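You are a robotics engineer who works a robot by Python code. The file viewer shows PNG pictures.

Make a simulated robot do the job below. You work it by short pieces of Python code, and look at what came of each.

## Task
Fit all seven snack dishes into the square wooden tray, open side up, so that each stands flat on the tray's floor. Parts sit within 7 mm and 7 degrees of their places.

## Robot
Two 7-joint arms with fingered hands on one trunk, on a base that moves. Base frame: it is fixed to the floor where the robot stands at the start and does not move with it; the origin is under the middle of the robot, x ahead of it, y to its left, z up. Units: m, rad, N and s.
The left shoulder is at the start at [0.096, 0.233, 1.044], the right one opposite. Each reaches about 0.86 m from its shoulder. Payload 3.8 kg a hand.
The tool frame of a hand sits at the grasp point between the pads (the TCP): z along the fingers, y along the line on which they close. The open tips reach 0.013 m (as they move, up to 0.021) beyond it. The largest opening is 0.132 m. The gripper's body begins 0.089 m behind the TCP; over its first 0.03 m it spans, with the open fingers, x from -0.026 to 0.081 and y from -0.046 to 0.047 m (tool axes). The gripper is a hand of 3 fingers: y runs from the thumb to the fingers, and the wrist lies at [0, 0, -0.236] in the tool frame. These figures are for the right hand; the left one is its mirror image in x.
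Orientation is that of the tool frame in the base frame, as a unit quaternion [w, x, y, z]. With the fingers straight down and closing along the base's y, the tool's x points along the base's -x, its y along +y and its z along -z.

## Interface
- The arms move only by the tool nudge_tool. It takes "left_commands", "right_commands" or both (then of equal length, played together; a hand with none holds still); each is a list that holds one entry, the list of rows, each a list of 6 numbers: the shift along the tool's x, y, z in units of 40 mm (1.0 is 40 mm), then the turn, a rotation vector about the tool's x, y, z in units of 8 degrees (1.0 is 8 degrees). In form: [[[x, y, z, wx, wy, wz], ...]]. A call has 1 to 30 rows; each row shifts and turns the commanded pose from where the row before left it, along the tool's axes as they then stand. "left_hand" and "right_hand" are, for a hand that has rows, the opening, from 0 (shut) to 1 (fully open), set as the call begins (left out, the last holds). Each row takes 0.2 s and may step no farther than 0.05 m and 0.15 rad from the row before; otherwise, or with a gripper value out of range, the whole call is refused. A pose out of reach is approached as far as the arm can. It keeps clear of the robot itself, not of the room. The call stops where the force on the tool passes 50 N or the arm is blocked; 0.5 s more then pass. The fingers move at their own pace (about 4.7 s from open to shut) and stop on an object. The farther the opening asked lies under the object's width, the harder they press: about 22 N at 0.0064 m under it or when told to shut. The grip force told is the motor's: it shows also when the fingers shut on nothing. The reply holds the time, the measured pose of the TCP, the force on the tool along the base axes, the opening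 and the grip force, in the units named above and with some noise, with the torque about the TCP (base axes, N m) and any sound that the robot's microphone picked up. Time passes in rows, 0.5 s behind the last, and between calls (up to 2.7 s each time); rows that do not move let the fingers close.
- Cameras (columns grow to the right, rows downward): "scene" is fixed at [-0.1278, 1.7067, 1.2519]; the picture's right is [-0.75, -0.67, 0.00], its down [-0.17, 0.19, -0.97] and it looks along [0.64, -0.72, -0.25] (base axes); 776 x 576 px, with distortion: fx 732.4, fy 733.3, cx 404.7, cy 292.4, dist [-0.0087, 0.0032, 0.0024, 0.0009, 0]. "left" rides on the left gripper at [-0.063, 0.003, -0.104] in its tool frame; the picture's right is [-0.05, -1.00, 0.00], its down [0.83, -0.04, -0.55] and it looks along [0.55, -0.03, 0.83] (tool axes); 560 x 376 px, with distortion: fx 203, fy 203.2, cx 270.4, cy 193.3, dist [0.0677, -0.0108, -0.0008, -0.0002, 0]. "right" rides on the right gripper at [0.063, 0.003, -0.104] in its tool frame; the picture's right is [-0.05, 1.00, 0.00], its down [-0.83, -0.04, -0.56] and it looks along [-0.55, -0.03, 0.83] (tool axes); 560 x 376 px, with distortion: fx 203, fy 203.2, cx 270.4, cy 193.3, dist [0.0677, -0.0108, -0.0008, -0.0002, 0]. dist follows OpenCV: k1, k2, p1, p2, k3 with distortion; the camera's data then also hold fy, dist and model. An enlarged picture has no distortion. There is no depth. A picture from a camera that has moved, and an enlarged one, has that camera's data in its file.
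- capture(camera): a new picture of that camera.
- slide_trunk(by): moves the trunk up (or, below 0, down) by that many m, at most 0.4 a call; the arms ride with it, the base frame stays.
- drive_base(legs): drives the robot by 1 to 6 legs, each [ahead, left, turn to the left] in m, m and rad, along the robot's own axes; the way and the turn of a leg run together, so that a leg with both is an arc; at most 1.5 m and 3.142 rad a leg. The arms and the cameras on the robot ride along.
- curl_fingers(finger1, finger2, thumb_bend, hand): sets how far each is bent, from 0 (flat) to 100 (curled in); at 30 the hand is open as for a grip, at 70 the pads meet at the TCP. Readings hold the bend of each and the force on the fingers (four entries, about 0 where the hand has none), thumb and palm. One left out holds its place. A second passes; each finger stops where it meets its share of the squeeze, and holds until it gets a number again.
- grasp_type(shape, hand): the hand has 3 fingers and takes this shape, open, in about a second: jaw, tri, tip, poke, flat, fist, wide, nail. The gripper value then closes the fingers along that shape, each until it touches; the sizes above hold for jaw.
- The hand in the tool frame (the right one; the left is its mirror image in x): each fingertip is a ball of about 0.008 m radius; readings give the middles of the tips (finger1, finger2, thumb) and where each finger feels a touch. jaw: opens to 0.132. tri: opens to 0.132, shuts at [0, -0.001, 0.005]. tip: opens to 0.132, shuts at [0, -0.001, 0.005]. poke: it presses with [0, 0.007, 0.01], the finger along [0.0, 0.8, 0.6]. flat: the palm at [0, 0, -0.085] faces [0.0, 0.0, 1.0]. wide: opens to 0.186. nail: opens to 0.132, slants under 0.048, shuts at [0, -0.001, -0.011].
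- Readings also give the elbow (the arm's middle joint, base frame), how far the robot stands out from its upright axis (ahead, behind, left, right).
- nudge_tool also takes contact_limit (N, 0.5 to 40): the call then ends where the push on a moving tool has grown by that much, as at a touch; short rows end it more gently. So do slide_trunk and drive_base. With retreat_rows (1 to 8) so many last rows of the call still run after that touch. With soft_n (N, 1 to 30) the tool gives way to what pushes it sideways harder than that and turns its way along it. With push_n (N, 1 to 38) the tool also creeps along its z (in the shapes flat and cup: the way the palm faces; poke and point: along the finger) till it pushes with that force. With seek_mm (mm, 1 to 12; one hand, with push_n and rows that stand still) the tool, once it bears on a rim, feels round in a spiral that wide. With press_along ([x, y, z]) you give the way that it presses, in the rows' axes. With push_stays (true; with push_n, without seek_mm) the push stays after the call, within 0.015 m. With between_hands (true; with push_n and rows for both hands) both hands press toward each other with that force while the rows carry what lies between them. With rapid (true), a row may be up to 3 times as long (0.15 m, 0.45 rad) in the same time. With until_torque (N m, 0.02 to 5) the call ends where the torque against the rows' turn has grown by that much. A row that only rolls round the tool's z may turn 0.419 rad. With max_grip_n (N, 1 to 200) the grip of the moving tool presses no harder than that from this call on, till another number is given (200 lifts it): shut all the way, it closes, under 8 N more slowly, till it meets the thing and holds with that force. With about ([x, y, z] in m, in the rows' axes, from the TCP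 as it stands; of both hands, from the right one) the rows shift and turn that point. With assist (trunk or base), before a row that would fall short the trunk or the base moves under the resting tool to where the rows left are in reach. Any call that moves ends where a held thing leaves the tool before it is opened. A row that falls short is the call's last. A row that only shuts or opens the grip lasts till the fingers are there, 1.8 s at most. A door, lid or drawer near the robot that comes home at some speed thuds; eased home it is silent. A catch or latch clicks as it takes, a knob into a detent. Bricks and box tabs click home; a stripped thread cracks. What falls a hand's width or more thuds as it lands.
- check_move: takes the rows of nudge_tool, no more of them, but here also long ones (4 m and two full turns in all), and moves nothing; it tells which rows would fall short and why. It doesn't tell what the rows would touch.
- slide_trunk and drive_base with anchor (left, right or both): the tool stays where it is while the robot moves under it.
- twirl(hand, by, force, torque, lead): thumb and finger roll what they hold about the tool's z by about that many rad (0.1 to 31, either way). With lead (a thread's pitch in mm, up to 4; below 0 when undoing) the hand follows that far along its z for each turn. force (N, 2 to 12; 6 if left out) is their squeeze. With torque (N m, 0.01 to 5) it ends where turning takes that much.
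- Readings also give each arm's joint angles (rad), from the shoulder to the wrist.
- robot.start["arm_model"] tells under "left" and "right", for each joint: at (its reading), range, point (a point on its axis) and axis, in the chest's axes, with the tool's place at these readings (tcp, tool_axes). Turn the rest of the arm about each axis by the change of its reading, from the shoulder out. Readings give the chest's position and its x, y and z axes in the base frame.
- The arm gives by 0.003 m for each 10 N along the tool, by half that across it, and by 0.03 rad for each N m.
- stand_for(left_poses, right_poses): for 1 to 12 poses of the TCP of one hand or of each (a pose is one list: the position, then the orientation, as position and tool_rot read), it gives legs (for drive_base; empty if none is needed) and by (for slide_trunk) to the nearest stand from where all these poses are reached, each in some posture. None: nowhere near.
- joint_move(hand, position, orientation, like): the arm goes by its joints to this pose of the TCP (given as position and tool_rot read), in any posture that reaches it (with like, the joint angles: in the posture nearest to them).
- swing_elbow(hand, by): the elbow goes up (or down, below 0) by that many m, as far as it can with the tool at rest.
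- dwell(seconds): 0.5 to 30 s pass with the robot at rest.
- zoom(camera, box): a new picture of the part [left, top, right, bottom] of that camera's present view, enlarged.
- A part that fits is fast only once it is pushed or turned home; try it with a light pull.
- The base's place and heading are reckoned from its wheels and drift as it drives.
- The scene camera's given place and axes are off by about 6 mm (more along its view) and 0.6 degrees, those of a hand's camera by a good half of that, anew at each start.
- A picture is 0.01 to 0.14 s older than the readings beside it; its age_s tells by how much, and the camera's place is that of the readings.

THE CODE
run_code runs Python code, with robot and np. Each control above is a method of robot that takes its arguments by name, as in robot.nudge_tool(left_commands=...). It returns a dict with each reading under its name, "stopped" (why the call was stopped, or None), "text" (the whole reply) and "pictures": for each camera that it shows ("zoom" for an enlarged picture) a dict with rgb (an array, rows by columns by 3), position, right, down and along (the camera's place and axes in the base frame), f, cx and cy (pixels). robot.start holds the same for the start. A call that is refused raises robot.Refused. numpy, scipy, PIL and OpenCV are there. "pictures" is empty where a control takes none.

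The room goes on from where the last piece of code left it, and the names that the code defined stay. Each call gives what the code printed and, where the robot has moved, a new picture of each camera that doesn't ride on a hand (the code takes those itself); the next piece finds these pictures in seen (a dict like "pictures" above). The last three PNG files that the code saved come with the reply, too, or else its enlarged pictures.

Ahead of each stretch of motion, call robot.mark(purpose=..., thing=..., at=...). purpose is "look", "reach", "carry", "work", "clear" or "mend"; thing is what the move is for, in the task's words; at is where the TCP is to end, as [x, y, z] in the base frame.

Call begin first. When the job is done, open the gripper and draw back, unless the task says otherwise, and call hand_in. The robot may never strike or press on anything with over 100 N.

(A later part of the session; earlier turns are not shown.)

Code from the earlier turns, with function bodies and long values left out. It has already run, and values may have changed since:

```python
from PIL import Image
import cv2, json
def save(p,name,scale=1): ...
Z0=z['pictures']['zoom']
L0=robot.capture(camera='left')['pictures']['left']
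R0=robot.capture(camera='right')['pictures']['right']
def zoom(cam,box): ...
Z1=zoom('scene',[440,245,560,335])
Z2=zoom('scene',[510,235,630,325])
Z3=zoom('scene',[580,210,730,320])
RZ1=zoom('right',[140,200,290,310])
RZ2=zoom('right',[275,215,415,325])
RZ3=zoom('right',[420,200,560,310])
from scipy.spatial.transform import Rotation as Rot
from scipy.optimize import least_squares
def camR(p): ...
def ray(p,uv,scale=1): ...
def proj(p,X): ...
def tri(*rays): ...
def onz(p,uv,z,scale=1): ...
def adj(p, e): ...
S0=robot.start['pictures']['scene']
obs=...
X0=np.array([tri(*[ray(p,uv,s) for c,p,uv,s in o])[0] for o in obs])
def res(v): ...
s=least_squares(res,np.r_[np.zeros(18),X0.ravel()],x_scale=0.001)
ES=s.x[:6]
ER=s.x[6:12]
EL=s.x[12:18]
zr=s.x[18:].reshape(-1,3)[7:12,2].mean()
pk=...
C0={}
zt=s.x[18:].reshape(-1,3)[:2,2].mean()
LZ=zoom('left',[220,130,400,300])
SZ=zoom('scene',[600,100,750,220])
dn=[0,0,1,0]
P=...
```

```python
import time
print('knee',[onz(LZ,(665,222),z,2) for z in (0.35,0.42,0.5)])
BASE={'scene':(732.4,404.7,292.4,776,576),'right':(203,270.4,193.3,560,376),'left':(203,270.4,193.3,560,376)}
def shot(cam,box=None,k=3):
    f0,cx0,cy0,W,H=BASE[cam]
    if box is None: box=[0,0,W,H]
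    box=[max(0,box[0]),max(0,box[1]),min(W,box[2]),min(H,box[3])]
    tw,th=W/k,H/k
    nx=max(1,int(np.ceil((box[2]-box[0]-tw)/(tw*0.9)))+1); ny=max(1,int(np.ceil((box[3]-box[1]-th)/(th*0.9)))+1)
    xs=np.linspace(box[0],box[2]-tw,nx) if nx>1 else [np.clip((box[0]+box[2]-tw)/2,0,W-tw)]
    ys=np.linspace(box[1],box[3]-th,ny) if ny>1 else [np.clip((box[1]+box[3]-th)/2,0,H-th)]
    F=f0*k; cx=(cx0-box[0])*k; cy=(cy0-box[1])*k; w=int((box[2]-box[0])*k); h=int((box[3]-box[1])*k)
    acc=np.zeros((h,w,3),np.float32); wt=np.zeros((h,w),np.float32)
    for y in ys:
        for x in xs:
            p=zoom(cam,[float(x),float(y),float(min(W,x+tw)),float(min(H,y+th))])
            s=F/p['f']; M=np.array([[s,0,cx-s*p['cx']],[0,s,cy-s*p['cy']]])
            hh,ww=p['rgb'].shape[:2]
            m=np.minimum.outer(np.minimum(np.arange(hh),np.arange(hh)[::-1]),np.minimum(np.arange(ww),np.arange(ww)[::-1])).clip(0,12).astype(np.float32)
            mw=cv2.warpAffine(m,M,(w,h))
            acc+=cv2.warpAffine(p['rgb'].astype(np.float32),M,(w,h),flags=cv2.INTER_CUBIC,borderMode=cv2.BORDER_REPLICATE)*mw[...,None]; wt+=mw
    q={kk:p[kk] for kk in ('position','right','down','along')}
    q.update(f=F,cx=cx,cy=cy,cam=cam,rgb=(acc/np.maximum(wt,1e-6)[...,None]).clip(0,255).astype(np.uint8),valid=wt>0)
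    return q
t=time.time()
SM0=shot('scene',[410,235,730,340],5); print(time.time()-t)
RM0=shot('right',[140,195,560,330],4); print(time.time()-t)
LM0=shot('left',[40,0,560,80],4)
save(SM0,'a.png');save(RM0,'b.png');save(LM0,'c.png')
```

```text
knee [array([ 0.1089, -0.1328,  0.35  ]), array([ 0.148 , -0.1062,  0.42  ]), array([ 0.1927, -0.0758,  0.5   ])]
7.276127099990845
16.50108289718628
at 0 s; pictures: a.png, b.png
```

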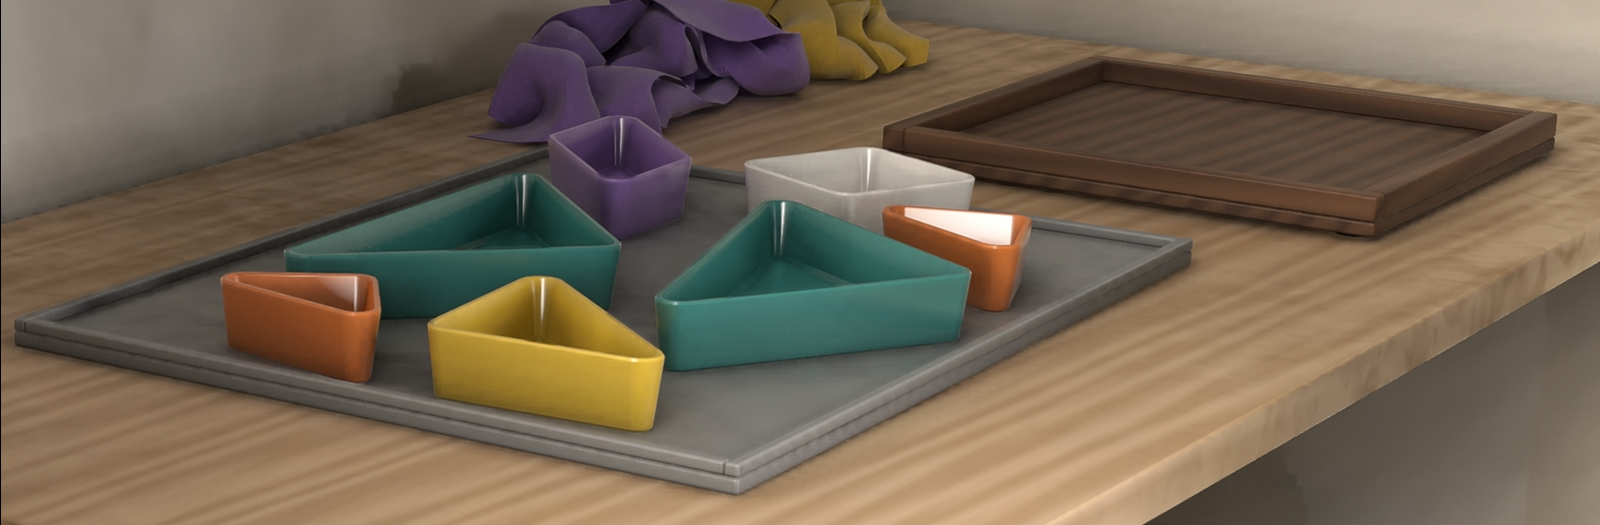

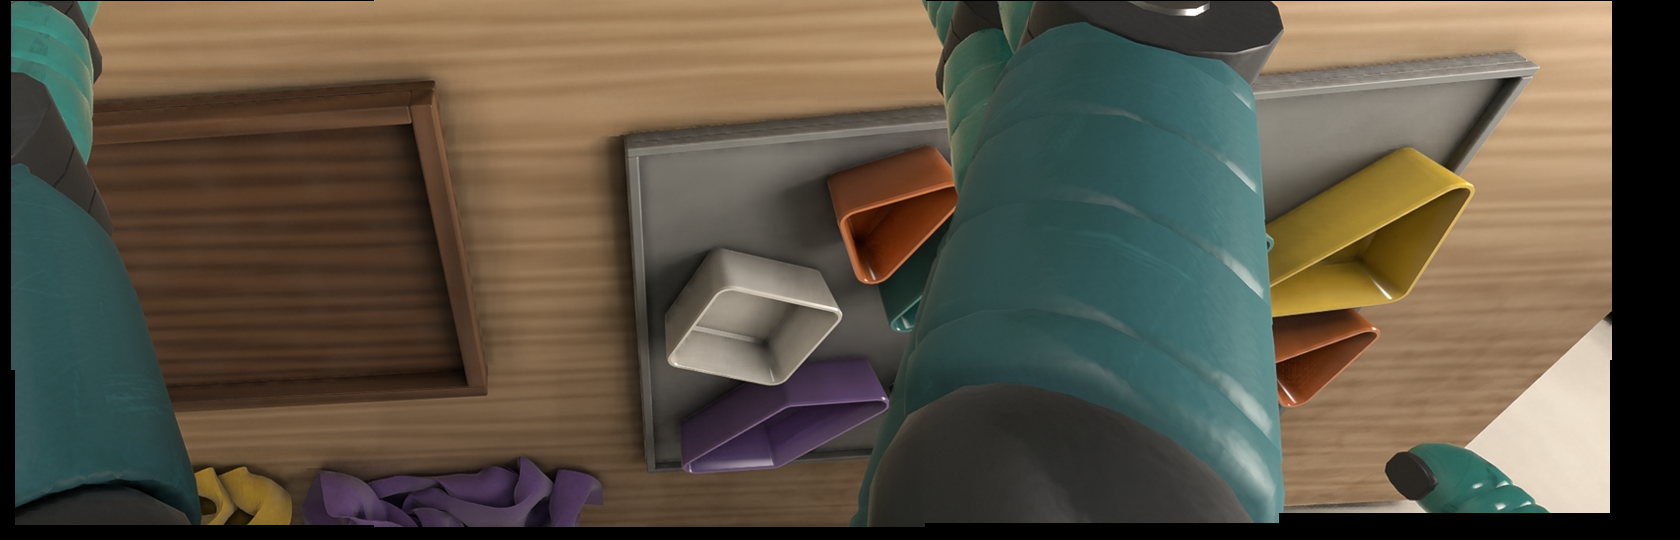

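```python
from scipy.ndimage import map_coordinates, gaussian_filter1d
s2=np.sqrt(2)
# nominal shapes in units of a=S/4, CCW, centroid at the origin; local +x = outward normal of edge 0 (hypotenuse / long side)
def triS(h): return np.array([[h/3,-h],[h/3,h],[-2*h/3,0]])
SH={'tealA':triS(2),'tealB':triS(2),'yellow':triS(s2),'orangeA':triS(1),'orangeB':triS(1),
    'white':np.array([[1,-1],[1,1],[-1,1],[-1,-1]])*s2/2,
    'purple':np.array([[.5,-1.5],[.5,.5],[-.5,1.5],[-.5,-.5]])}
def R2(t): return np.array([[np.cos(t),-np.sin(t)],[np.sin(t),np.cos(t)]])
def normals(P):
    e=np.roll(P,-1,0)-P; e=e/np.linalg.norm(e,axis=1)[:,None]; return np.stack([e[:,1],-e[:,0]],1)
_pre={}
def pre(k,m=7):
    if (k,m) not in _pre:
        P=SH[k]; n=normals(P); n0=np.roll(n,1,0); mit=(n+n0)/(1+(n*n0).sum(1))[:,None]
        V=[];Mi=[];D=[]
        for i in range(len(P)):
            a0=np.arctan2(n0[i,1],n0[i,0]); da=(np.arctan2(n[i,1],n[i,0])-a0)%(2*np.pi)
            for t in np.linspace(0,1,m): V.append(P[i]);Mi.append(mit[i]);D.append([np.cos(a0+t*da),np.sin(a0+t*da)])
        _pre[k,m]=tuple(map(np.array,(V,Mi,D)))
    return _pre[k,m]
def outline(k,a,g,r):
    V,Mi,D=pre(k); return V*a-Mi*(g+r)+D*r
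def local3(k,G):
    a,gt,rt,gb,rb,h=G
    T=outline(k,a,gt,rt);B=outline(k,a,gb,rb)
    return np.r_[np.c_[T,np.full(len(T),h)],np.c_[B,np.zeros(len(B))]]
def place(Lc,pose,z):
    X=Lc.copy(); X[:,:2]=Lc[:,:2]@R2(pose[2]).T+pose[:2]; X[:,2]+=z; return X
def hull(uv):
    i=cv2.convexHull(uv.astype(np.float32),returnPoints=False)[:,0]; H=uv[i]
    if np.sum(H[:,0]*np.roll(H[:,1],-1)-H[:,1]*np.roll(H[:,0],-1))<0: H=H[::-1]
    return H
def sdist(H,pts):
    n=normals(H); return (pts@n.T-(n*H).sum(1)).max(1)
def samp(H,step):
    Hc=np.r_[H,H[:1]]; d=np.r_[0,np.cumsum(np.linalg.norm(np.diff(Hc,axis=0),axis=1))]
    s=np.arange(0,d[-1],step); i=np.clip(np.searchsorted(d,s,side='right')-1,0,len(H)-1)
    return np.c_[np.interp(s,d,Hc[:,0]),np.interp(s,d,Hc[:,1])],normals(H)[i]
def lab(p):
    if 'lab' not in p: p['lab']=cv2.GaussianBlur(cv2.cvtColor(p['rgb'].astype(np.float32)/255,cv2.COLOR_RGB2Lab),(0,0),0.9)
    return p['lab']
def iscol(k,c):
    L,a,b=c[...,0],c[...,1],c[...,2]; C=np.hypot(a,b); hue=np.degrees(np.arctan2(b,a))%360
    if k.startswith('teal'): return (a<-5)
    if k=='purple': return (hue>285)&(hue<345)&(C>8)
    if k=='yellow': return (hue>74)&(hue<105)&(C>0.42*L+9)
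    if k.startswith('orange'): return (hue>35)&(hue<68)&(C>0.45*L+11)
    if k=='white': return (C<17)&(L>35)
    return np.ones(L.shape,bool)
def findedge(p,pts,nn,w,k=None,wl=0.6,thr=1.0):
    I=lab(p); h,W=I.shape[:2]; t=np.arange(-w-4,w+4.01,0.5)
    ok=(pts[:,0]>3)&(pts[:,0]<W-4)&(pts[:,1]>3)&(pts[:,1]<h-4); pts=pts[ok];nn=nn[ok]
    if len(pts)==0: return np.zeros((0,2))
    Q=pts[:,None]+t[None,:,None]*nn[:,None]; tg=np.c_[-nn[:,1],nn[:,0]]
    V=np.mean([np.stack([map_coordinates(I[...,c],[Q[...,1]+o*tg[:,1:2],Q[...,0]+o*tg[:,0:1]],order=1,mode='nearest') for c in range(3)],-1) for o in (-1.5,0,1.5)],0)
    g=np.linalg.norm(np.gradient(V,0.5,axis=1)*[wl,1,1],axis=-1)
    sc=g*np.exp(-0.5*(t/(1.2*w))**2)
    if k:
        m=iscol(k,V); good=np.roll(m,7,1)
        if k!='white': good=good&~np.roll(m,-7,1)
        sc=sc*good
    sc[:,:8]=0; sc[:,-8:]=0
    j=sc.argmax(1).clip(1,len(t)-2); r=np.arange(len(j)); a,b,c=g[r,j-1],g[r,j],g[r,j+1]
    ok=(sc[r,j]>thr)&(b>=a)&(b>=c)
    d=t[j]+0.5*0.5*(a-c)/np.minimum(a-2*b+c,-1e-9)
    E=(pts+d[:,None]*nn)[ok]
    if 'ok' not in p: p['ok']=cv2.erode(p['valid'].astype(np.uint8),np.ones((11,11)))>0
    ii=np.round(E).astype(int); ii[:,0]=ii[:,0].clip(0,W-1); ii[:,1]=ii[:,1].clip(0,h-1)
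    return E[p['ok'][ii[:,1],ii[:,0]]]
def maskout(p,poly):
    m=p['valid'].astype(np.uint8); cv2.fillPoly(m,[np.array(poly,np.int32)],0); p['valid']=m>0; p.pop('ok',None)
maskout(RM0,[(915,0),(940,140),(945,220),(880,390),(845,540),(1290,540),(1280,240),(1265,90),(1300,0)])
maskout(RM0,[(0,0),(110,0),(100,170),(205,450),(205,540),(0,540)])
PR={'G':np.array([0.063,0.001,0.006,0.003,0.005,0.037]),'z0':np.array([0.808]),'Escene':ES.copy(),'Eright':ER.copy(),'Eleft':EL.copy()}
ang={'tealA':17,'tealB':4,'yellow':-127,'orangeA':65,'orangeB':86,'white':-20,'purple':50}
for k in SH: PR[k]=np.r_[C0[k][:,:2].mean(0),np.radians(ang[k])]
def draw(p,cam,objs,name,pts=None,crop=None,scale=1):
    im=p['rgb'].copy()
    for X in objs:
        uv=proj(cam,X); n=len(uv)//2
        for H in (hull(uv),uv[:n]): cv2.polylines(im,[np.round(H*16).astype(np.int32)],True,(255,255,255),1,cv2.LINE_AA,4)
    if pts is not None:
        for q in pts: cv2.circle(im,tuple(np.round(q*16).astype(int).tolist()),20,(255,0,0),-1,cv2.LINE_AA,4)
    if crop: im=im[crop[1]:crop[3],crop[0]:crop[2]]
    save({'rgb':im},name,scale)
for p,nm in ((SM0,'a.png'),(RM0,'b.png')):
    draw(p,adj(p,PR['E'+p['cam']]),[place(local3(k,PR['G']),PR[k],PR['z0'][0]) for k in SH],nm)
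```

```text
at 0 s; pictures: a.png, b.png
```

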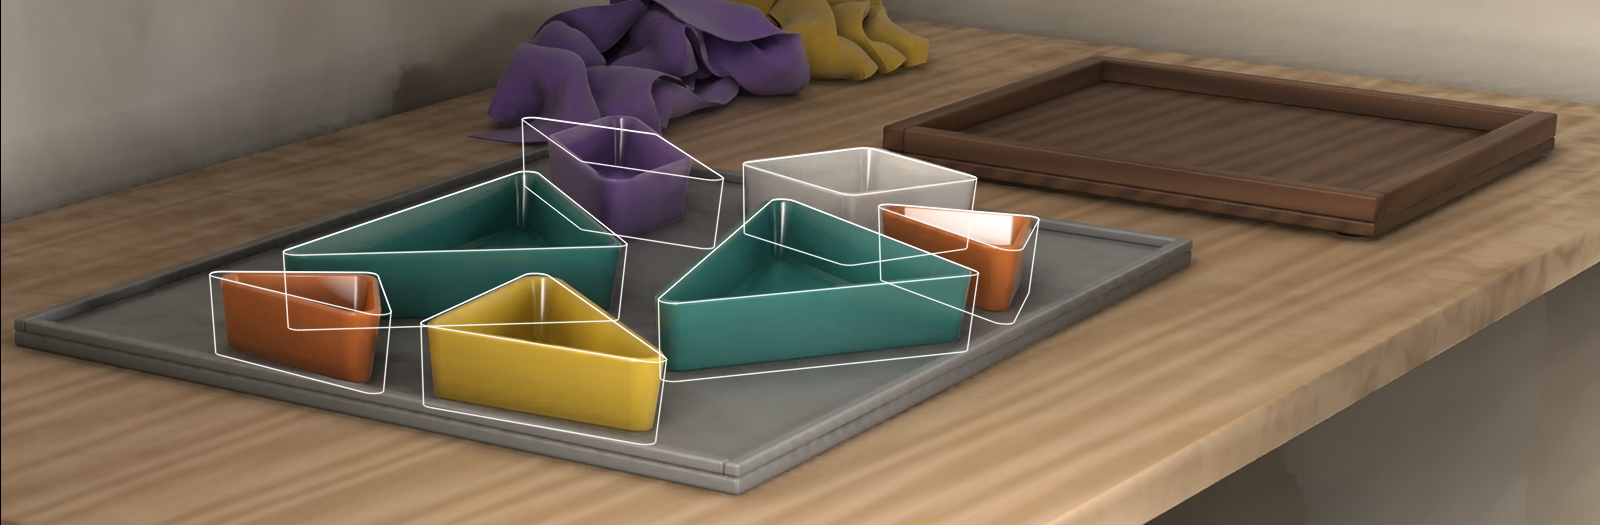

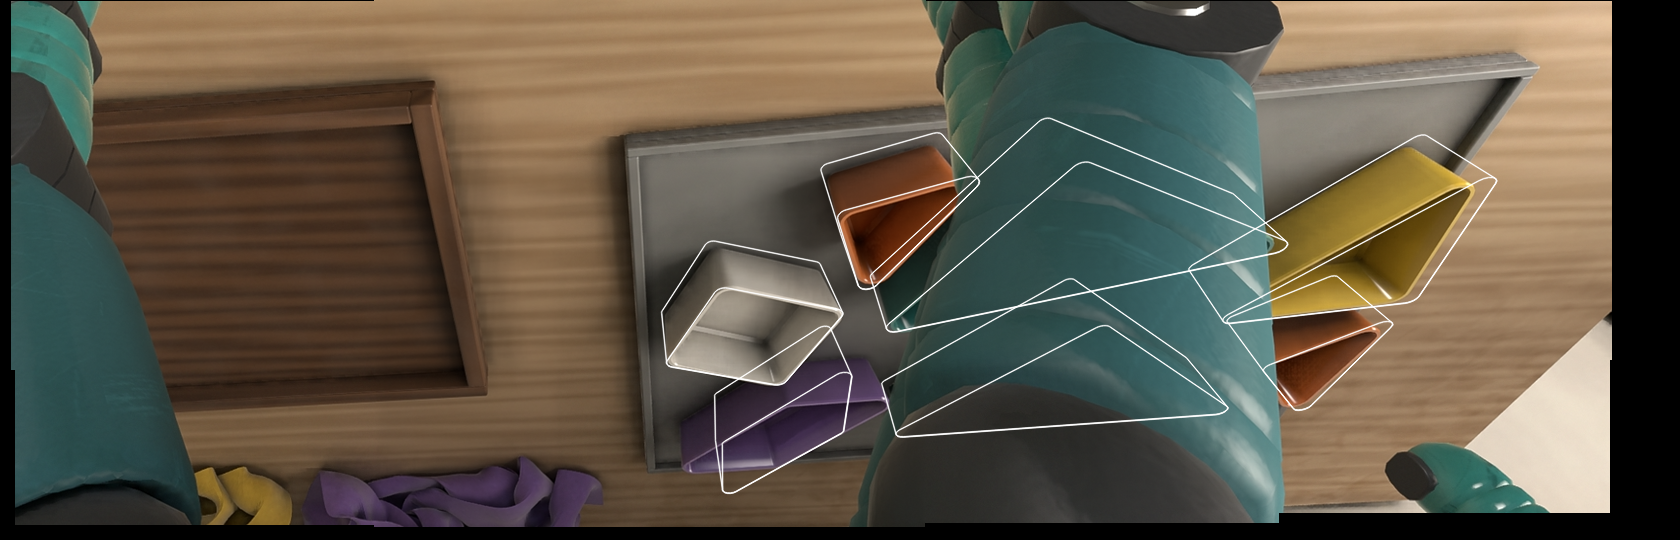

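```python
SH['purple']=np.array([[.5,-.5],[.5,1.5],[-.5,.5],[-.5,-1.5]]); _pre.clear()
PR['G']=np.array([0.063,0.0015,0.008,0.004,0.007,0.033]);PR['z0']=np.array([0.812])
PR['tray']=np.array([0.720,-0.305,0.03]); PR['T']=np.array([0.256,0.280,0.830,0.013,0.021])  # inner, outer, top z, depth, outer height
PR['mat']=np.array([0.795,0.195,0.058]); PR['Mt']=np.array([0.365,0.495,0.816,0.010])
PRI={'Escene':(np.zeros(6),np.array([.005,.005,.009,.008,.008,.008])),'Eright':(np.zeros(6),np.array([.003,.003,.005,.005,.005,.005])),'Eleft':(np.zeros(6),np.array([.003,.003,.005,.005,.005,.005]))}
def camof(p,P=None):
    P=P or PR
    q={k:p[k] for k in ('position','right','down','along','f','cx','cy')}
    e=P['E'+p['cam']]
    if 'id' in p: e=e+P[p['id']]
    q=adj(q,e)
    if p.get('old'):   # pictures not tied to the present stand
        b=P['B']; Rb=Rot.from_rotvec([0,0,b[2]]).as_matrix(); c=np.array([0.22,0.13,0])
        q['position']=Rb@(q['position']-c)+c+[b[0],b[1],0]
        for k in ('right','down','along'): q[k]=Rb@q[k]
    return q
def camdeps(p): return ['E'+p['cam']]+([p['id']] if 'id' in p else [])+(['B'] if p.get('old') else [])
SQ=np.array([[1,-1],[1,1],[-1,1],[-1,-1]])/2
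def box3(w,l,zt,h,pose): 
    Q=SQ*[w,l]; return place(np.r_[np.c_[Q,np.zeros(4)],np.c_[Q,np.full(4,-h)]],pose,zt)
class Ob:
    def __init__(s,p,fn,deps,col=None,line=False,name='',occ=(),sig=1.0):
        s.p,s.fn,s.deps,s.col,s.line,s.name,s.occ,s.sig=p,fn,list(deps)+camdeps(p),col,line,name,occ,sig; s.pts=np.zeros((0,2)); s.fixed=False
    def uv(s,P): return proj(camof(s.p,P),s.fn(P))
    def measure(s,w,step=6):
        if s.fixed: return
        cam=camof(s.p); X=s.fn(PR)
        if ((X-cam['position'])@cam['along']).min()<0.01: s.pts=np.zeros((0,2)); return
        uv=s.uv(PR)
        if s.line:
            Ln=np.linalg.norm(uv[1]-uv[0]); t=np.linspace(0.03,0.97,int(min(Ln,5000)/step)+2); pts=uv[0]+t[:,None]*(uv[1]-uv[0]); nn=np.tile(normals(uv)[0],(len(t),1)); w=min(w,s.line)
        else: pts,nn=samp(hull(uv),step)
        for o in s.occ:
            Xo=o(PR)
            if ((Xo-cam['position'])@cam['along']).min()<0.01: continue
            k=sdist(hull(proj(cam,Xo)),pts)>4; pts=pts[k];nn=nn[k]
        s.pts=findedge(s.p,pts,nn,w,s.col,wl=1.0 if s.col in (None,'white') else 0.6,thr=0.5 if s.line else 1.0)
    def res(s,P):
        if len(s.pts)==0: return np.zeros(0)
        uv=s.uv(P)
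        if s.line: return (s.pts-uv[0])@normals(uv)[0]/s.sig
        return sdist(hull(uv),s.pts)/s.sig
def dishfn(k,key=None,zf=None):
    key=key or k; zf=zf or (lambda P:P['z0'][0])
    return lambda P: place(local3(k,P['G']),P[key],zf(P))
zfloor=lambda P:P['T'][2]-P['T'][3]
def build(p,onmat=(),intray=None,tray=True,mat=True,extra_occ=()):
    intray=intray or {}
    it=[(k,dishfn(k),['G','z0',k]) for k in onmat]+[(k,dishfn(k,key,zfloor),['G','T',key]) for k,key in intray.items()]
    cam=camof(p); O=[]; allf=[f for _,f,_ in it]+list(extra_occ)
    def infront(fa,fb):
        A=fa(PR);B=fb(PR);Ha=hull(A[:,:2]*1000)/1000;Hb=hull(B[:,:2]*1000)/1000;c=cam['position'][:2]
        n=np.r_[normals(Ha),-normals(Hb)]; ma=(Ha@n.T).max(0); gap=(Hb@n.T).min(0)-ma; i=gap.argmax()
        return c@n[i]<ma[i]+gap[i]/2
    for k,f,d in it:
        O.append(Ob(p,f,d,k,name=k,occ=[g for k2,g,_ in it if k2!=k and (infront(g,f) or k2[:4]==k[:4])]+list(extra_occ)))
    if mat: O.append(Ob(p,lambda P:box3(*P['Mt'],P['mat']),['Mt','mat'],name='mat',occ=allf,sig=2))
    if tray:
        O.append(Ob(p,lambda P:box3(P['T'][1],P['T'][1],P['T'][2],P['T'][4],P['tray']),['T','tray'],name='tray',occ=allf,sig=1.5))
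        for i in range(4):
            O.append(Ob(p,lambda P,i=i:box3(P['T'][0],P['T'][0],P['T'][2],P['T'][3],P['tray'])[[i,(i+1)%4]],['T','tray'],line=4,name='in%d'%i,occ=allf,sig=1.5))
    return O
def solve(O,free,its=4,c=1.5):
    idx={};n=0
    for k in free: idx[k]=slice(n,n+len(PR[k])); n+=len(PR[k])
    for _ in range(its):
        A=np.eye(n)*1e2; b=np.zeros(n)
        for o in O:
            r=o.res(PR)
            if len(r)==0: continue
            cols=[];J=[]
            for k in dict.fromkeys(o.deps):
                if k not in idx: continue
                for j in range(len(PR[k])):
                    P=dict(PR); P[k]=PR[k].copy(); P[k][j]+=1e-5; J.append((o.res(P)-r)/1e-5); cols.append(idx[k].start+j)
            if not cols: continue
            J=np.array(J).T; w=0.2/(1+(r/c)**2)
            A[np.ix_(cols,cols)]+=J.T@(J*w[:,None]); b[cols]-=J.T@(w*r)
        for k in free:
            if k in PRI:
                m,sg=PRI[k]; ii=np.arange(idx[k].start,idx[k].stop); A[ii,ii]+=1/sg**2; b[ii]-=(PR[k]-m)/sg**2
        d=np.linalg.solve(A,b)
        for k in free: PR[k]=PR[k]+d[idx[k]]
    sd=np.sqrt(np.diag(np.linalg.inv(A))); return {k:sd[idx[k]] for k in free}
def fit(O,free,ws=(14,8,5,3),verbose=True):
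    for w in ws:
        for o in O: o.measure(w)
        sd=solve(O,free,c=max(1,w/4))
    if verbose:
        for k in free: print(k,PR[k],'+-',sd[k])
    return sd
def show(O,p,name,crop=None,scale=1):
    im=p['rgb'].copy()
    for o in O:
        if o.p is not p: continue
        cam=camof(p)
        if ((o.fn(PR)-cam['position'])@cam['along']).min()<0.01: continue
        uv=o.uv(PR)
        for H in ([uv] if o.line else (hull(uv),uv[:len(uv)//2])): cv2.polylines(im,[np.round(H*16).astype(np.int32)],True,(255,255,255),1,cv2.LINE_AA,4)
        for q in o.pts: cv2.circle(im,tuple(np.round(q*16).astype(int).tolist()),18,(255,0,0),-1,cv2.LINE_AA,4)
    if crop: im=im[crop[1]:crop[3],crop[0]:crop[2]]
    save({'rgb':im},name,scale)
def stats(O): print([(o.p.get('id',o.p['cam']),o.name,len(o.pts),round(float(np.median(o.res(PR))*o.sig),1),round(float(np.median(np.abs(o.res(PR)))*o.sig),1)) for o in O if len(o.pts)])
print(onz(camof(SM0),(15,320),0.816))
O0=build(SM0,list(SH))+build(RM0,list(SH))
fit([o for o in O0 if o.name in SH],['G','z0']+list(SH),verbose=False)
fit([o for o in O0 if o.name in('mat','tray')],['mat','tray'],ws=(25,15,8),verbose=False)
fit([o for o in O0 if not o.line],['G','z0','Escene','Eright','mat','Mt','tray','T']+list(SH),ws=(12,8,5),verbose=False)
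fit(O0,['G','z0','Escene','Eright','mat','Mt','tray','T']+list(SH),ws=(5,4,3))
stats(O0);show(O0,SM0,'a.png');show(O0,RM0,'b.png')
```

```text
[0.9679 0.4596 0.816 ]
G [0.0641 0.0008 0.0107 0.0049 0.0066 0.0323] +- [0.0006 0.0004 0.0005 0.0005 0.0007 0.0003]
z0 [0.8035] +- [0.0037]
Escene [-0.0006 -0.0023 -0.0003  0.0022 -0.0065 -0.0002] +- [0.0046 0.0037 0.0081 0.0008 0.0028 0.0011]
Eright [-0.     -0.0006  0.0014  0.0026  0.0096  0.0076] +- [0.003  0.0026 0.0041 0.0019 0.0023 0.0024]
mat [0.803  0.2011 0.0904] +- [0.0039 0.0035 0.0034]
Mt [0.3633 0.4947 0.808  0.0127] +- [0.0026 0.0028 0.0037 0.0009]
tray [ 0.7255 -0.3132  0.0295] +- [0.0042 0.0039 0.0039]
T [0.2548 0.2863 0.8169 0.013  0.0201] +- [0.0015 0.0017 0.0037 0.1    0.0004]
tealA [0.7083 0.2032 0.2962] +- [0.0036 0.0033 0.0047]
tealB [0.8607 0.2499 0.0574] +- [0.004  0.0038 0.0059]
yellow [ 0.7322  0.3793 -2.2185] +- [0.0036 0.0036 0.0059]
orangeA [0.6794 0.0926 1.1466] +- [0.0036 0.0032 0.0159]
orangeB [0.8399 0.4065 1.4275] +- [0.0039 0.0039 0.0113]
white [ 0.7785  0.0196 -0.3826] +- [0.0039 0.0034 0.0136]
purple [0.9024 0.054  0.8455] +- [0.0043 0.0036 0.0098]
[('scene', 'tealA', 115, -0.1, 0.3), ('scene', 'tealB', 73, -0.0, 0.3), ('scene', 'yellow', 99, 0.0, 0.1), ('scene', 'orangeA', 14, -0.4, 0.5), ('scene', 'orangeB', 50, 0.0, 0.1), ('scene', 'white', 49, -0.0, 0.1), ('scene', 'purple', 29, 0.0, 0.2), ('scene', 'mat', 201, 0.0, 0.7), ('scene', 'tray', 178, 0.2, 0.3), ('scene', 'in0', 4, -2.2, 2.2), ('scene', 'in1', 48, -0.1, 0.3), ('scene', 'in2', 21, 0.9, 1.1), ('scene', 'in3', 54, 0.7, 0.8), ('right', 'tealA', 7, -0.2, 0.2), ('right', 'yellow', 67, -0.1, 0.2), ('right', 'orangeA', 26, 0.1, 0.1), ('right', 'orangeB', 22, -0.0, 0.2), ('right', 'white', 61, 0.1, 0.1), ('right', 'purple', 60, 0.1, 0.2),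 ('right', 'mat', 102, -0.1, 0.8), ('right', 'tray', 132, -0.1, 0.3), ('right', 'in0', 31, -0.8, 0.8), ('right', 'in1', 25, -0.0, 0.3), ('right', 'in2', 47, 0.0, 0.1)]
at 0 s; pictures: a.png, b.png
```

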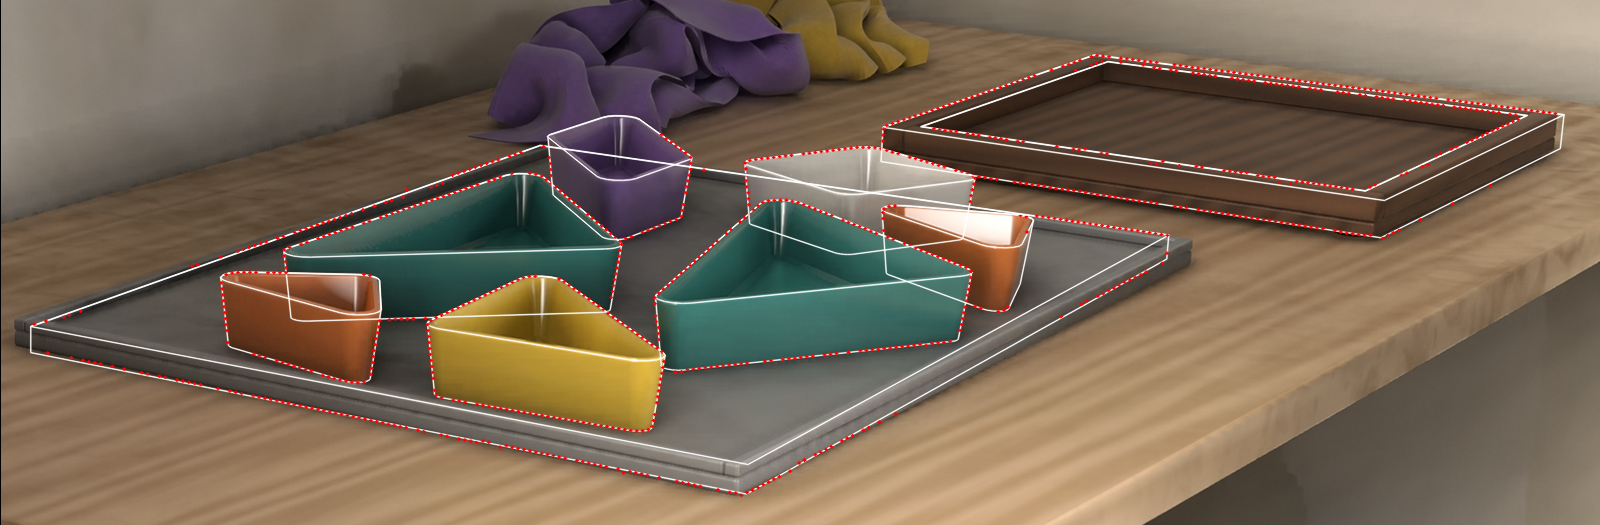

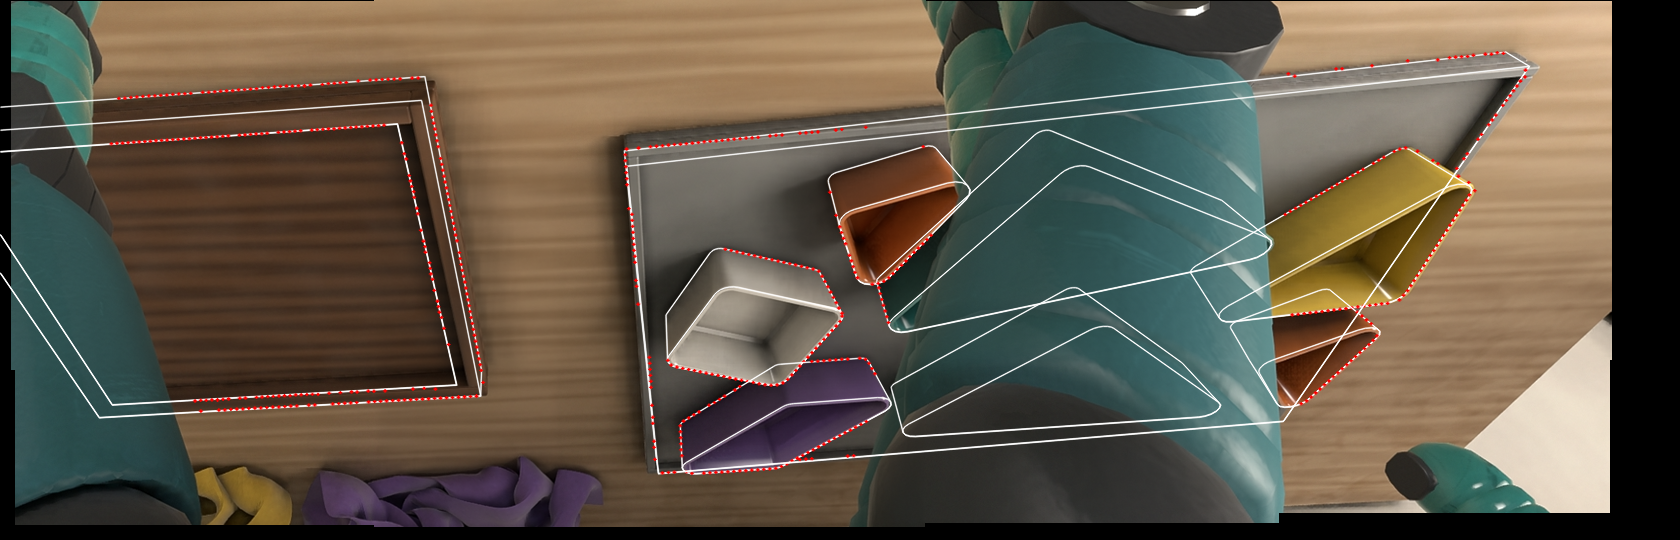

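```python
def crops(items,name,half=30,k=6,cols=4):
    tiles=[]
    for p,(u,v) in items:
        u=int(u);v=int(v)
        M=np.array([[k,0,-(u-half)*k],[0,k,-(v-half)*k]],float)
        t=cv2.warpAffine(p['rgb'],M,(2*half*k,2*half*k),flags=cv2.INTER_CUBIC).astype(float)
        lo,hi=np.percentile(t,[0.5,99.5]); t=(((t-lo)/(hi-lo+1e-6)).clip(0,1)**0.7*255).astype(np.uint8)
        for x in range(u-half,u+half):
            if x%10==0: cv2.line(t,((x-u+half)*k,0),((x-u+half)*k,8),(0,255,255)); cv2.putText(t,str(x),((x-u+half)*k-14,20),0,0.35,(0,255,255))
        for y in range(v-half,v+half):
            if y%10==0: cv2.line(t,(0,(y-v+half)*k),(8,(y-v+half)*k),(0,255,255)); cv2.putText(t,str(y),(10,(y-v+half)*k+4),0,0.35,(0,255,255))
        t[-1]=255;t[:,-1]=255
        tiles.append(t)
    while len(tiles)%cols: tiles.append(np.zeros_like(tiles[0]))
    Image.fromarray(np.vstack([np.hstack(tiles[i:i+cols]) for i in range(0,len(tiles),cols)])).save(name)
crops([(SM0,(905,135)),(SM0,(1100,70)),(SM0,(1535,125)),(SM0,(1375,210)),(RM0,(420,105)),(RM0,(470,380)),(SM0,(735,475)),(SM0,(1175,250))],'a.png')
```

```text
at 0 s; pictures: a.png
```

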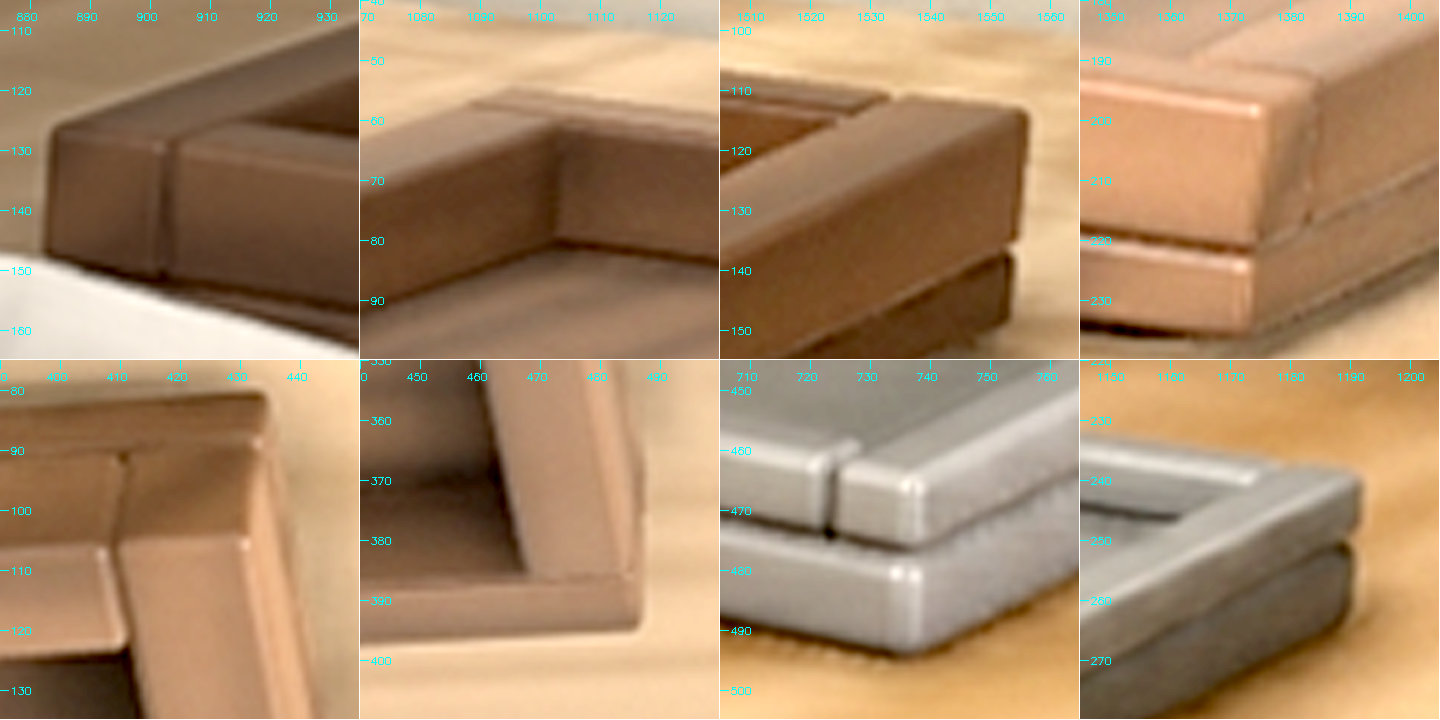

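```python
class Pt(Ob):
    def __init__(s,p,fn,deps,uv,name='pt',sig=0.5):
        Ob.__init__(s,p,fn,deps,name=name,sig=sig,line=1); s.pts=np.array(uv,float); s.fixed=True
    def res(s,P): return (s.uv(P)-s.pts).ravel()/s.sig
def traypts(P): return np.r_[box3(P['T'][1],P['T'][1],P['T'][2],P['T'][4],P['tray']),box3(P['T'][0],P['T'][0],P['T'][2],P['T'][3],P['tray'])]
def TP(p,d,sig=0.5): return Pt(p,lambda P:traypts(P)[list(d)],['T','tray'],list(d.values()),sig=sig)
OT=[TP(SM0,{1:(883,126.5),9:(915,125),0:(1096,54),8:(1103.5,60),12:(1103,80),3:(1557.5,113),11:(1524,114),7:(1553.5,148.5),2:(1376,198),10:(1363.5,190.5),6:(1373,236)}),
    TP(RM0,{2:(431.5,104.5),10:(411.5,123),6:(434.5,80),1:(486.5,395),9:(467.5,385.8)})]
O0=[o for o in O0 if o.name in SH]+OT
solve(OT,['tray','T'],c=20)
fit(O0,['G','z0','Escene','Eright','tray','T']+list(SH),ws=(12,8,5,4,3)); stats(O0); print(OT[0].res(PR)/2,OT[1].res(PR)/2)
AM=robot.start['arm_model']
def fk(q,hand='right'):
    m=AM[hand]; R=np.eye(3); t=np.zeros(3); pts=[];axs=[]
    for i in range(7):
        p=np.array(m['point'][i]); a=np.array(m['axis'][i]); a=a/np.linalg.norm(a)
        pts.append(R@p+t); axs.append(R@a)
        Ri=Rot.from_rotvec(a*(q[i]-m['at'][i])).as_matrix(); t=R@(p-Ri@p)+t; R=R@Ri
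    return R@np.array(m['tcp'])+t,R@np.array(m['tool_axes']).T,np.array(pts),np.array(axs)
CH0=np.array(robot.start['chest position']); CA0=np.array(robot.start['chest axes']).T
p_,R_,pts_,_=fk(robot.start['right_joint angles']); print(CH0+CA0@p_,CA0@R_,CH0+pts_@CA0.T)
```

```text
G [0.0642 0.0008 0.0105 0.0049 0.0062 0.0324] +- [0.0006 0.0004 0.0005 0.0005 0.0007 0.0003]
z0 [0.8023] +- [0.0038]
Escene [ 0.0004 -0.0007 -0.0012  0.0032 -0.0078  0.0013] +- [0.0045 0.0037 0.0081 0.001  0.0027 0.0012]
Eright [ 0.0001 -0.      0.0009  0.003   0.006   0.0086] +- [0.003  0.0028 0.0041 0.0021 0.0024 0.0025]
tray [ 0.7269 -0.3084  0.0256] +- [0.0044 0.0039 0.0032]
T [0.2572 0.2826 0.8172 0.0126 0.0207] +- [0.0015 0.0014 0.0038 0.0008 0.0005]
tealA [0.7101 0.2022 0.297 ] +- [0.0037 0.0033 0.0044]
tealB [0.8635 0.2477 0.0587] +- [0.0042 0.0038 0.0056]
yellow [ 0.7341  0.3781 -2.2208] +- [0.0037 0.0036 0.0059]
orangeA [0.6818 0.0915 1.1548] +- [0.0038 0.0032 0.017 ]
orangeB [0.8423 0.4046 1.4226] +- [0.004  0.0039 0.0113]
white [ 0.7807  0.0181 -0.3828] +- [0.0041 0.0034 0.0146]
purple [0.9051 0.0521 0.8472] +- [0.0044 0.0036 0.0099]
[('scene', 'tealA', 114, -0.1, 0.2), ('scene', 'tealB', 78, -0.0, 0.2), ('scene', 'yellow', 99, 0.0, 0.1), ('scene', 'orangeA', 13, -0.3, 0.5), ('scene', 'orangeB', 50, 0.1, 0.1), ('scene', 'white', 50, -0.0, 0.1), ('scene', 'purple', 27, 0.0, 0.2), ('right', 'tealA', 7, -0.2, 0.2), ('right', 'yellow', 63, -0.3, 0.3), ('right', 'orangeA', 27, -0.2, 0.3), ('right', 'orangeB', 17, -0.0, 0.2), ('right', 'white', 57, 0.2, 0.2), ('right', 'purple', 64, 0.2, 0.3), ('scene', 'pt', 11, -0.0, 0.3), ('right', 'pt', 5, -0.1, 0.2)]
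[-0.0456 -0.2843 -1.4287  0.6316 -2.0443  0.8084  1.0837  0.182   0.0957  0.0069 -0.2866  0.3505  3.3821 -0.0803 -0.0088 -0.2958  0.6356 -0.2666 -1.9478
 -0.3928 -0.0032  0.1176] [-0.1323 -0.1859  0.3657  0.2036 -0.0313 -0.1655  0.0244 -0.1352 -0.1774  0.2778]
[ 0.3547 -0.112   1.0475] [[-1.      0.0005  0.0018]
 [ 0.0005  1.     -0.0001]
 [-0.0018 -0.0002 -1.    ]] [[ 0.067  -0.1744  1.0213]
 [ 0.0968 -0.2336  1.0404]
 [ 0.1764 -0.2826  1.0656]
 [ 0.3698 -0.3749  1.142 ]
 [ 0.382  -0.293   1.1976]
 [ 0.3543 -0.1119  1.2838]
 [ 0.3543 -0.112   1.2288]]
at 0 s; pictures: none, as the robot has not moved
```

```python
th=0.68; tgt=np.array([0.21,0.15])
leg=R2(-th/2)@tgt*(th/2)/np.sin(th/2); print(leg)
e=tgt+R2(th)@np.array([0.355,-0.111])
robot.mark(purpose='reach',thing='snack dishes',at=[float(e[0]),float(e[1]),1.048])
r=robot.drive_base(legs=[[float(leg[0]),float(leg[1]),th]])
print(r['text']); print(r['pictures'].keys())
last=r
R1=robot.capture(camera='right')['pictures']['right']; save(R1,'a.png',2)
L1=robot.capture(camera='left')['pictures']['left']; save(L1,'b.png',2)
```

```text
[0.2528 0.0728]
time: 2.6
left_position: [0.4808, 0.5995, 1.067]
left_tool_rot: [0.0, -0.333, 0.943, -0.001]
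left_wrist_force: [-0.2, 1.0, 0.6]
left_ft_torque: [-0.02, 0.0, 0.03]
left_width: 0.132
left_gripper_force: 0.1
left_shape: jaw
left_bend: [30.0, 30.0, 30.0]
left_finger forces: [0.1, 0.0, 0.0, 0.0, 0.1, 0.1]
left_fingertips: [[-0.0115, 0.0729, 0.0053], [0.0116, 0.074, 0.0049], [0.0005, -0.0755, 0.0037]]
left_joint angles: [2.367, 1.136, -1.119, 1.532, -1.197, 2.011, -0.518]
left_elbow: [0.2252, 0.6677, 1.1667]
right_position: [0.5451, 0.2832, 1.0479]
right_tool_rot: [0.0, -0.334, 0.943, 0.001]
right_wrist_force: [0.0, -0.3, 0.1]
right_ft_torque: [0.02, 0.01, 0.01]
right_width: 0.1316
right_gripper_force: 0.0
right_shape: jaw
right_bend: [30.0, 30.0, 30.0]
right_finger forces: [0.1, 0.0, 0.0, 0.0, 0.0, 0.1]
right_fingertips: [[0.0125, 0.074, 0.0054], [-0.0123, 0.074, 0.0039], [-0.0006, -0.0741, 0.0044]]
right_joint angles: [2.244, 1.038, -0.773, 2.044, 2.166, -2.011, 0.152]
right_elbow: [0.7198, 0.0857, 1.1462]
trunk travel left (down, up): [-0.333, 0.149]
robot x, y, heading: [0.1983, 0.147, 0.682]
stands out: [0.593, 0.281, 0.464, 0.447]
chest position: [0.2373, 0.1757, 1.0319]
chest axes: [[0.6704, 0.5423, -0.5064], [-0.6289, 0.7775, -0.0001], [0.3937, 0.3186, 0.8623]]
dict_keys([])
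at 3 s; pictures: scene, a.png, b.png
```

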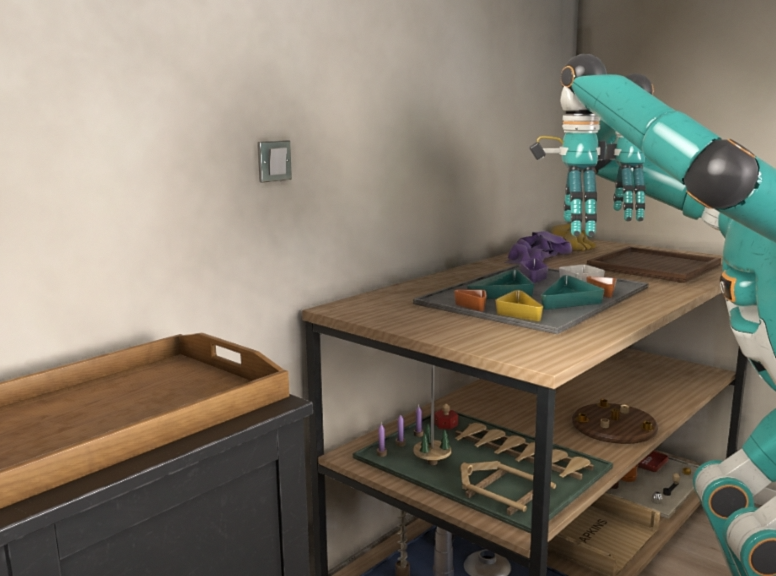

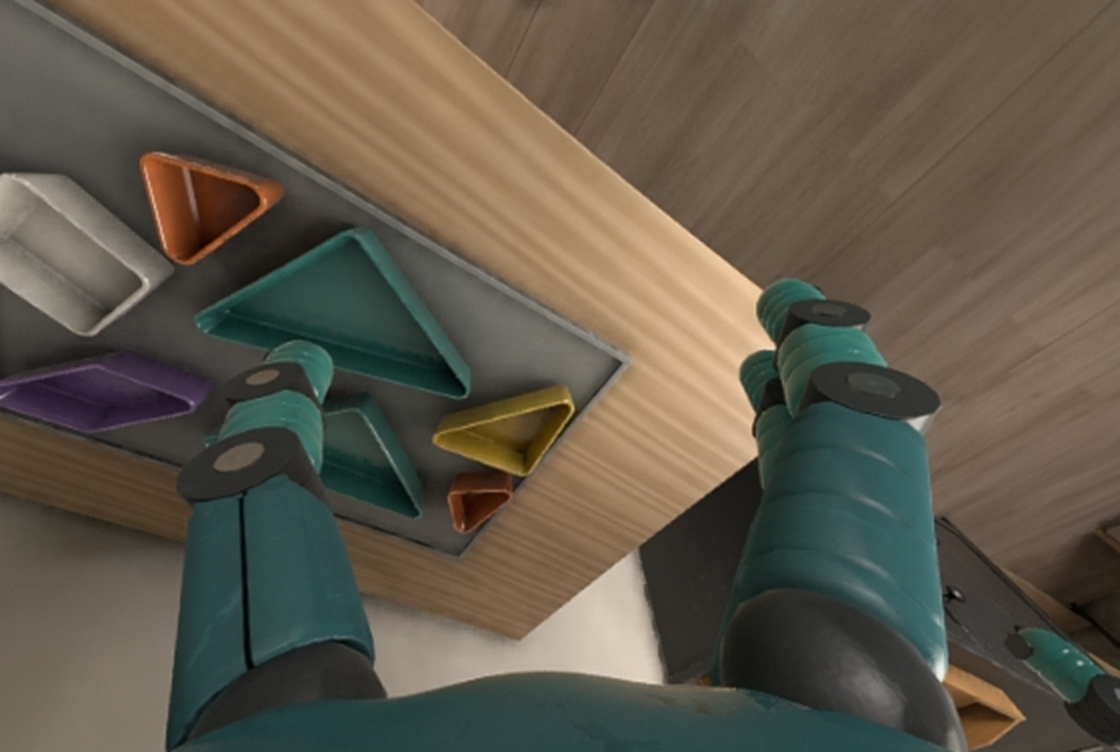

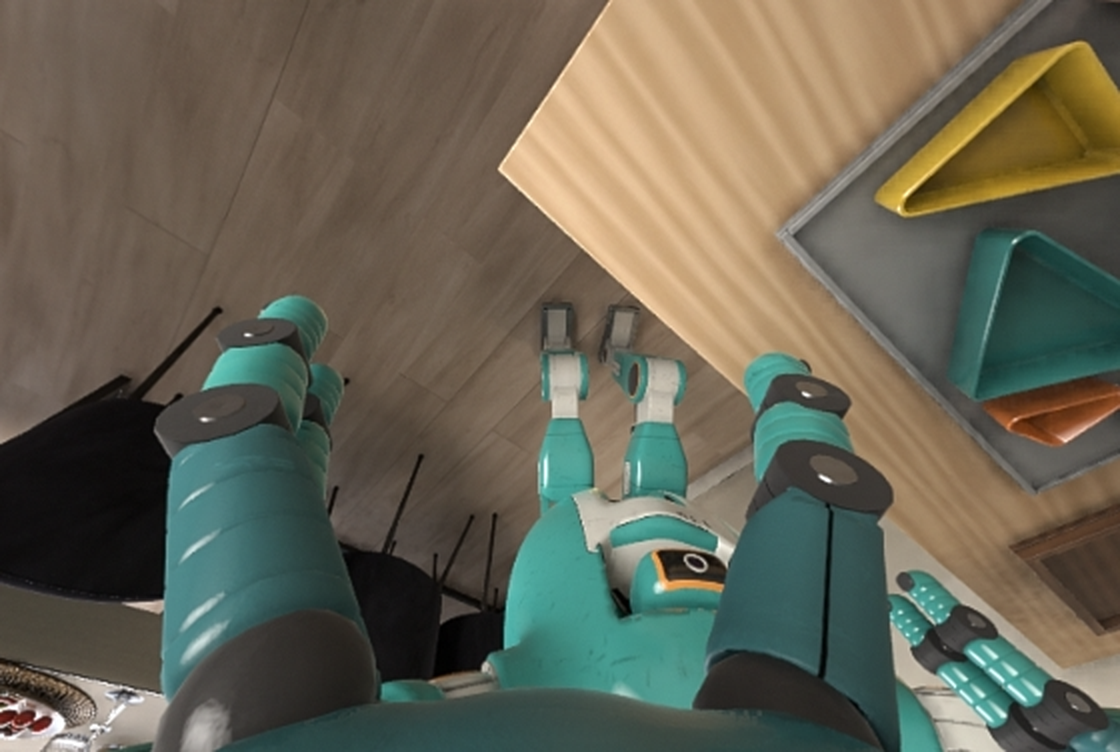

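```python
npic=[0]
def reg(p):
    npic[0]+=1; p['id']='p%d'%npic[0]; PR[p['id']]=np.zeros(6); PRI[p['id']]=(np.zeros(6),np.array([.0005]*3+[.001]*3)); return p
RM1=reg(shot('right',[0,60,330,285],3))
print({k:RM1[k] for k in ('position','right','down','along')})
save(RM1,'a.png')
SM0['old']=True;RM0['old']=True;reg(RM0)
PR['B']=np.zeros(3);PRI['B']=(np.zeros(3),np.array([.006,.006,.015]))
for o in O0: o.deps=list(dict.fromkeys(o.deps+camdeps(o.p)))
O1=build(RM1,list(SH),tray=False,mat=False)
show(O1,RM1,'a.png')
```

```text
{'position': array([0.4937, 0.245 , 1.1511]), 'right': array([-0.588 ,  0.8088, -0.0008]), 'down': array([0.6723, 0.4893, 0.5555]), 'along': array([ 0.4497,  0.3261, -0.8315])}
at 3 s; pictures: a.png
```

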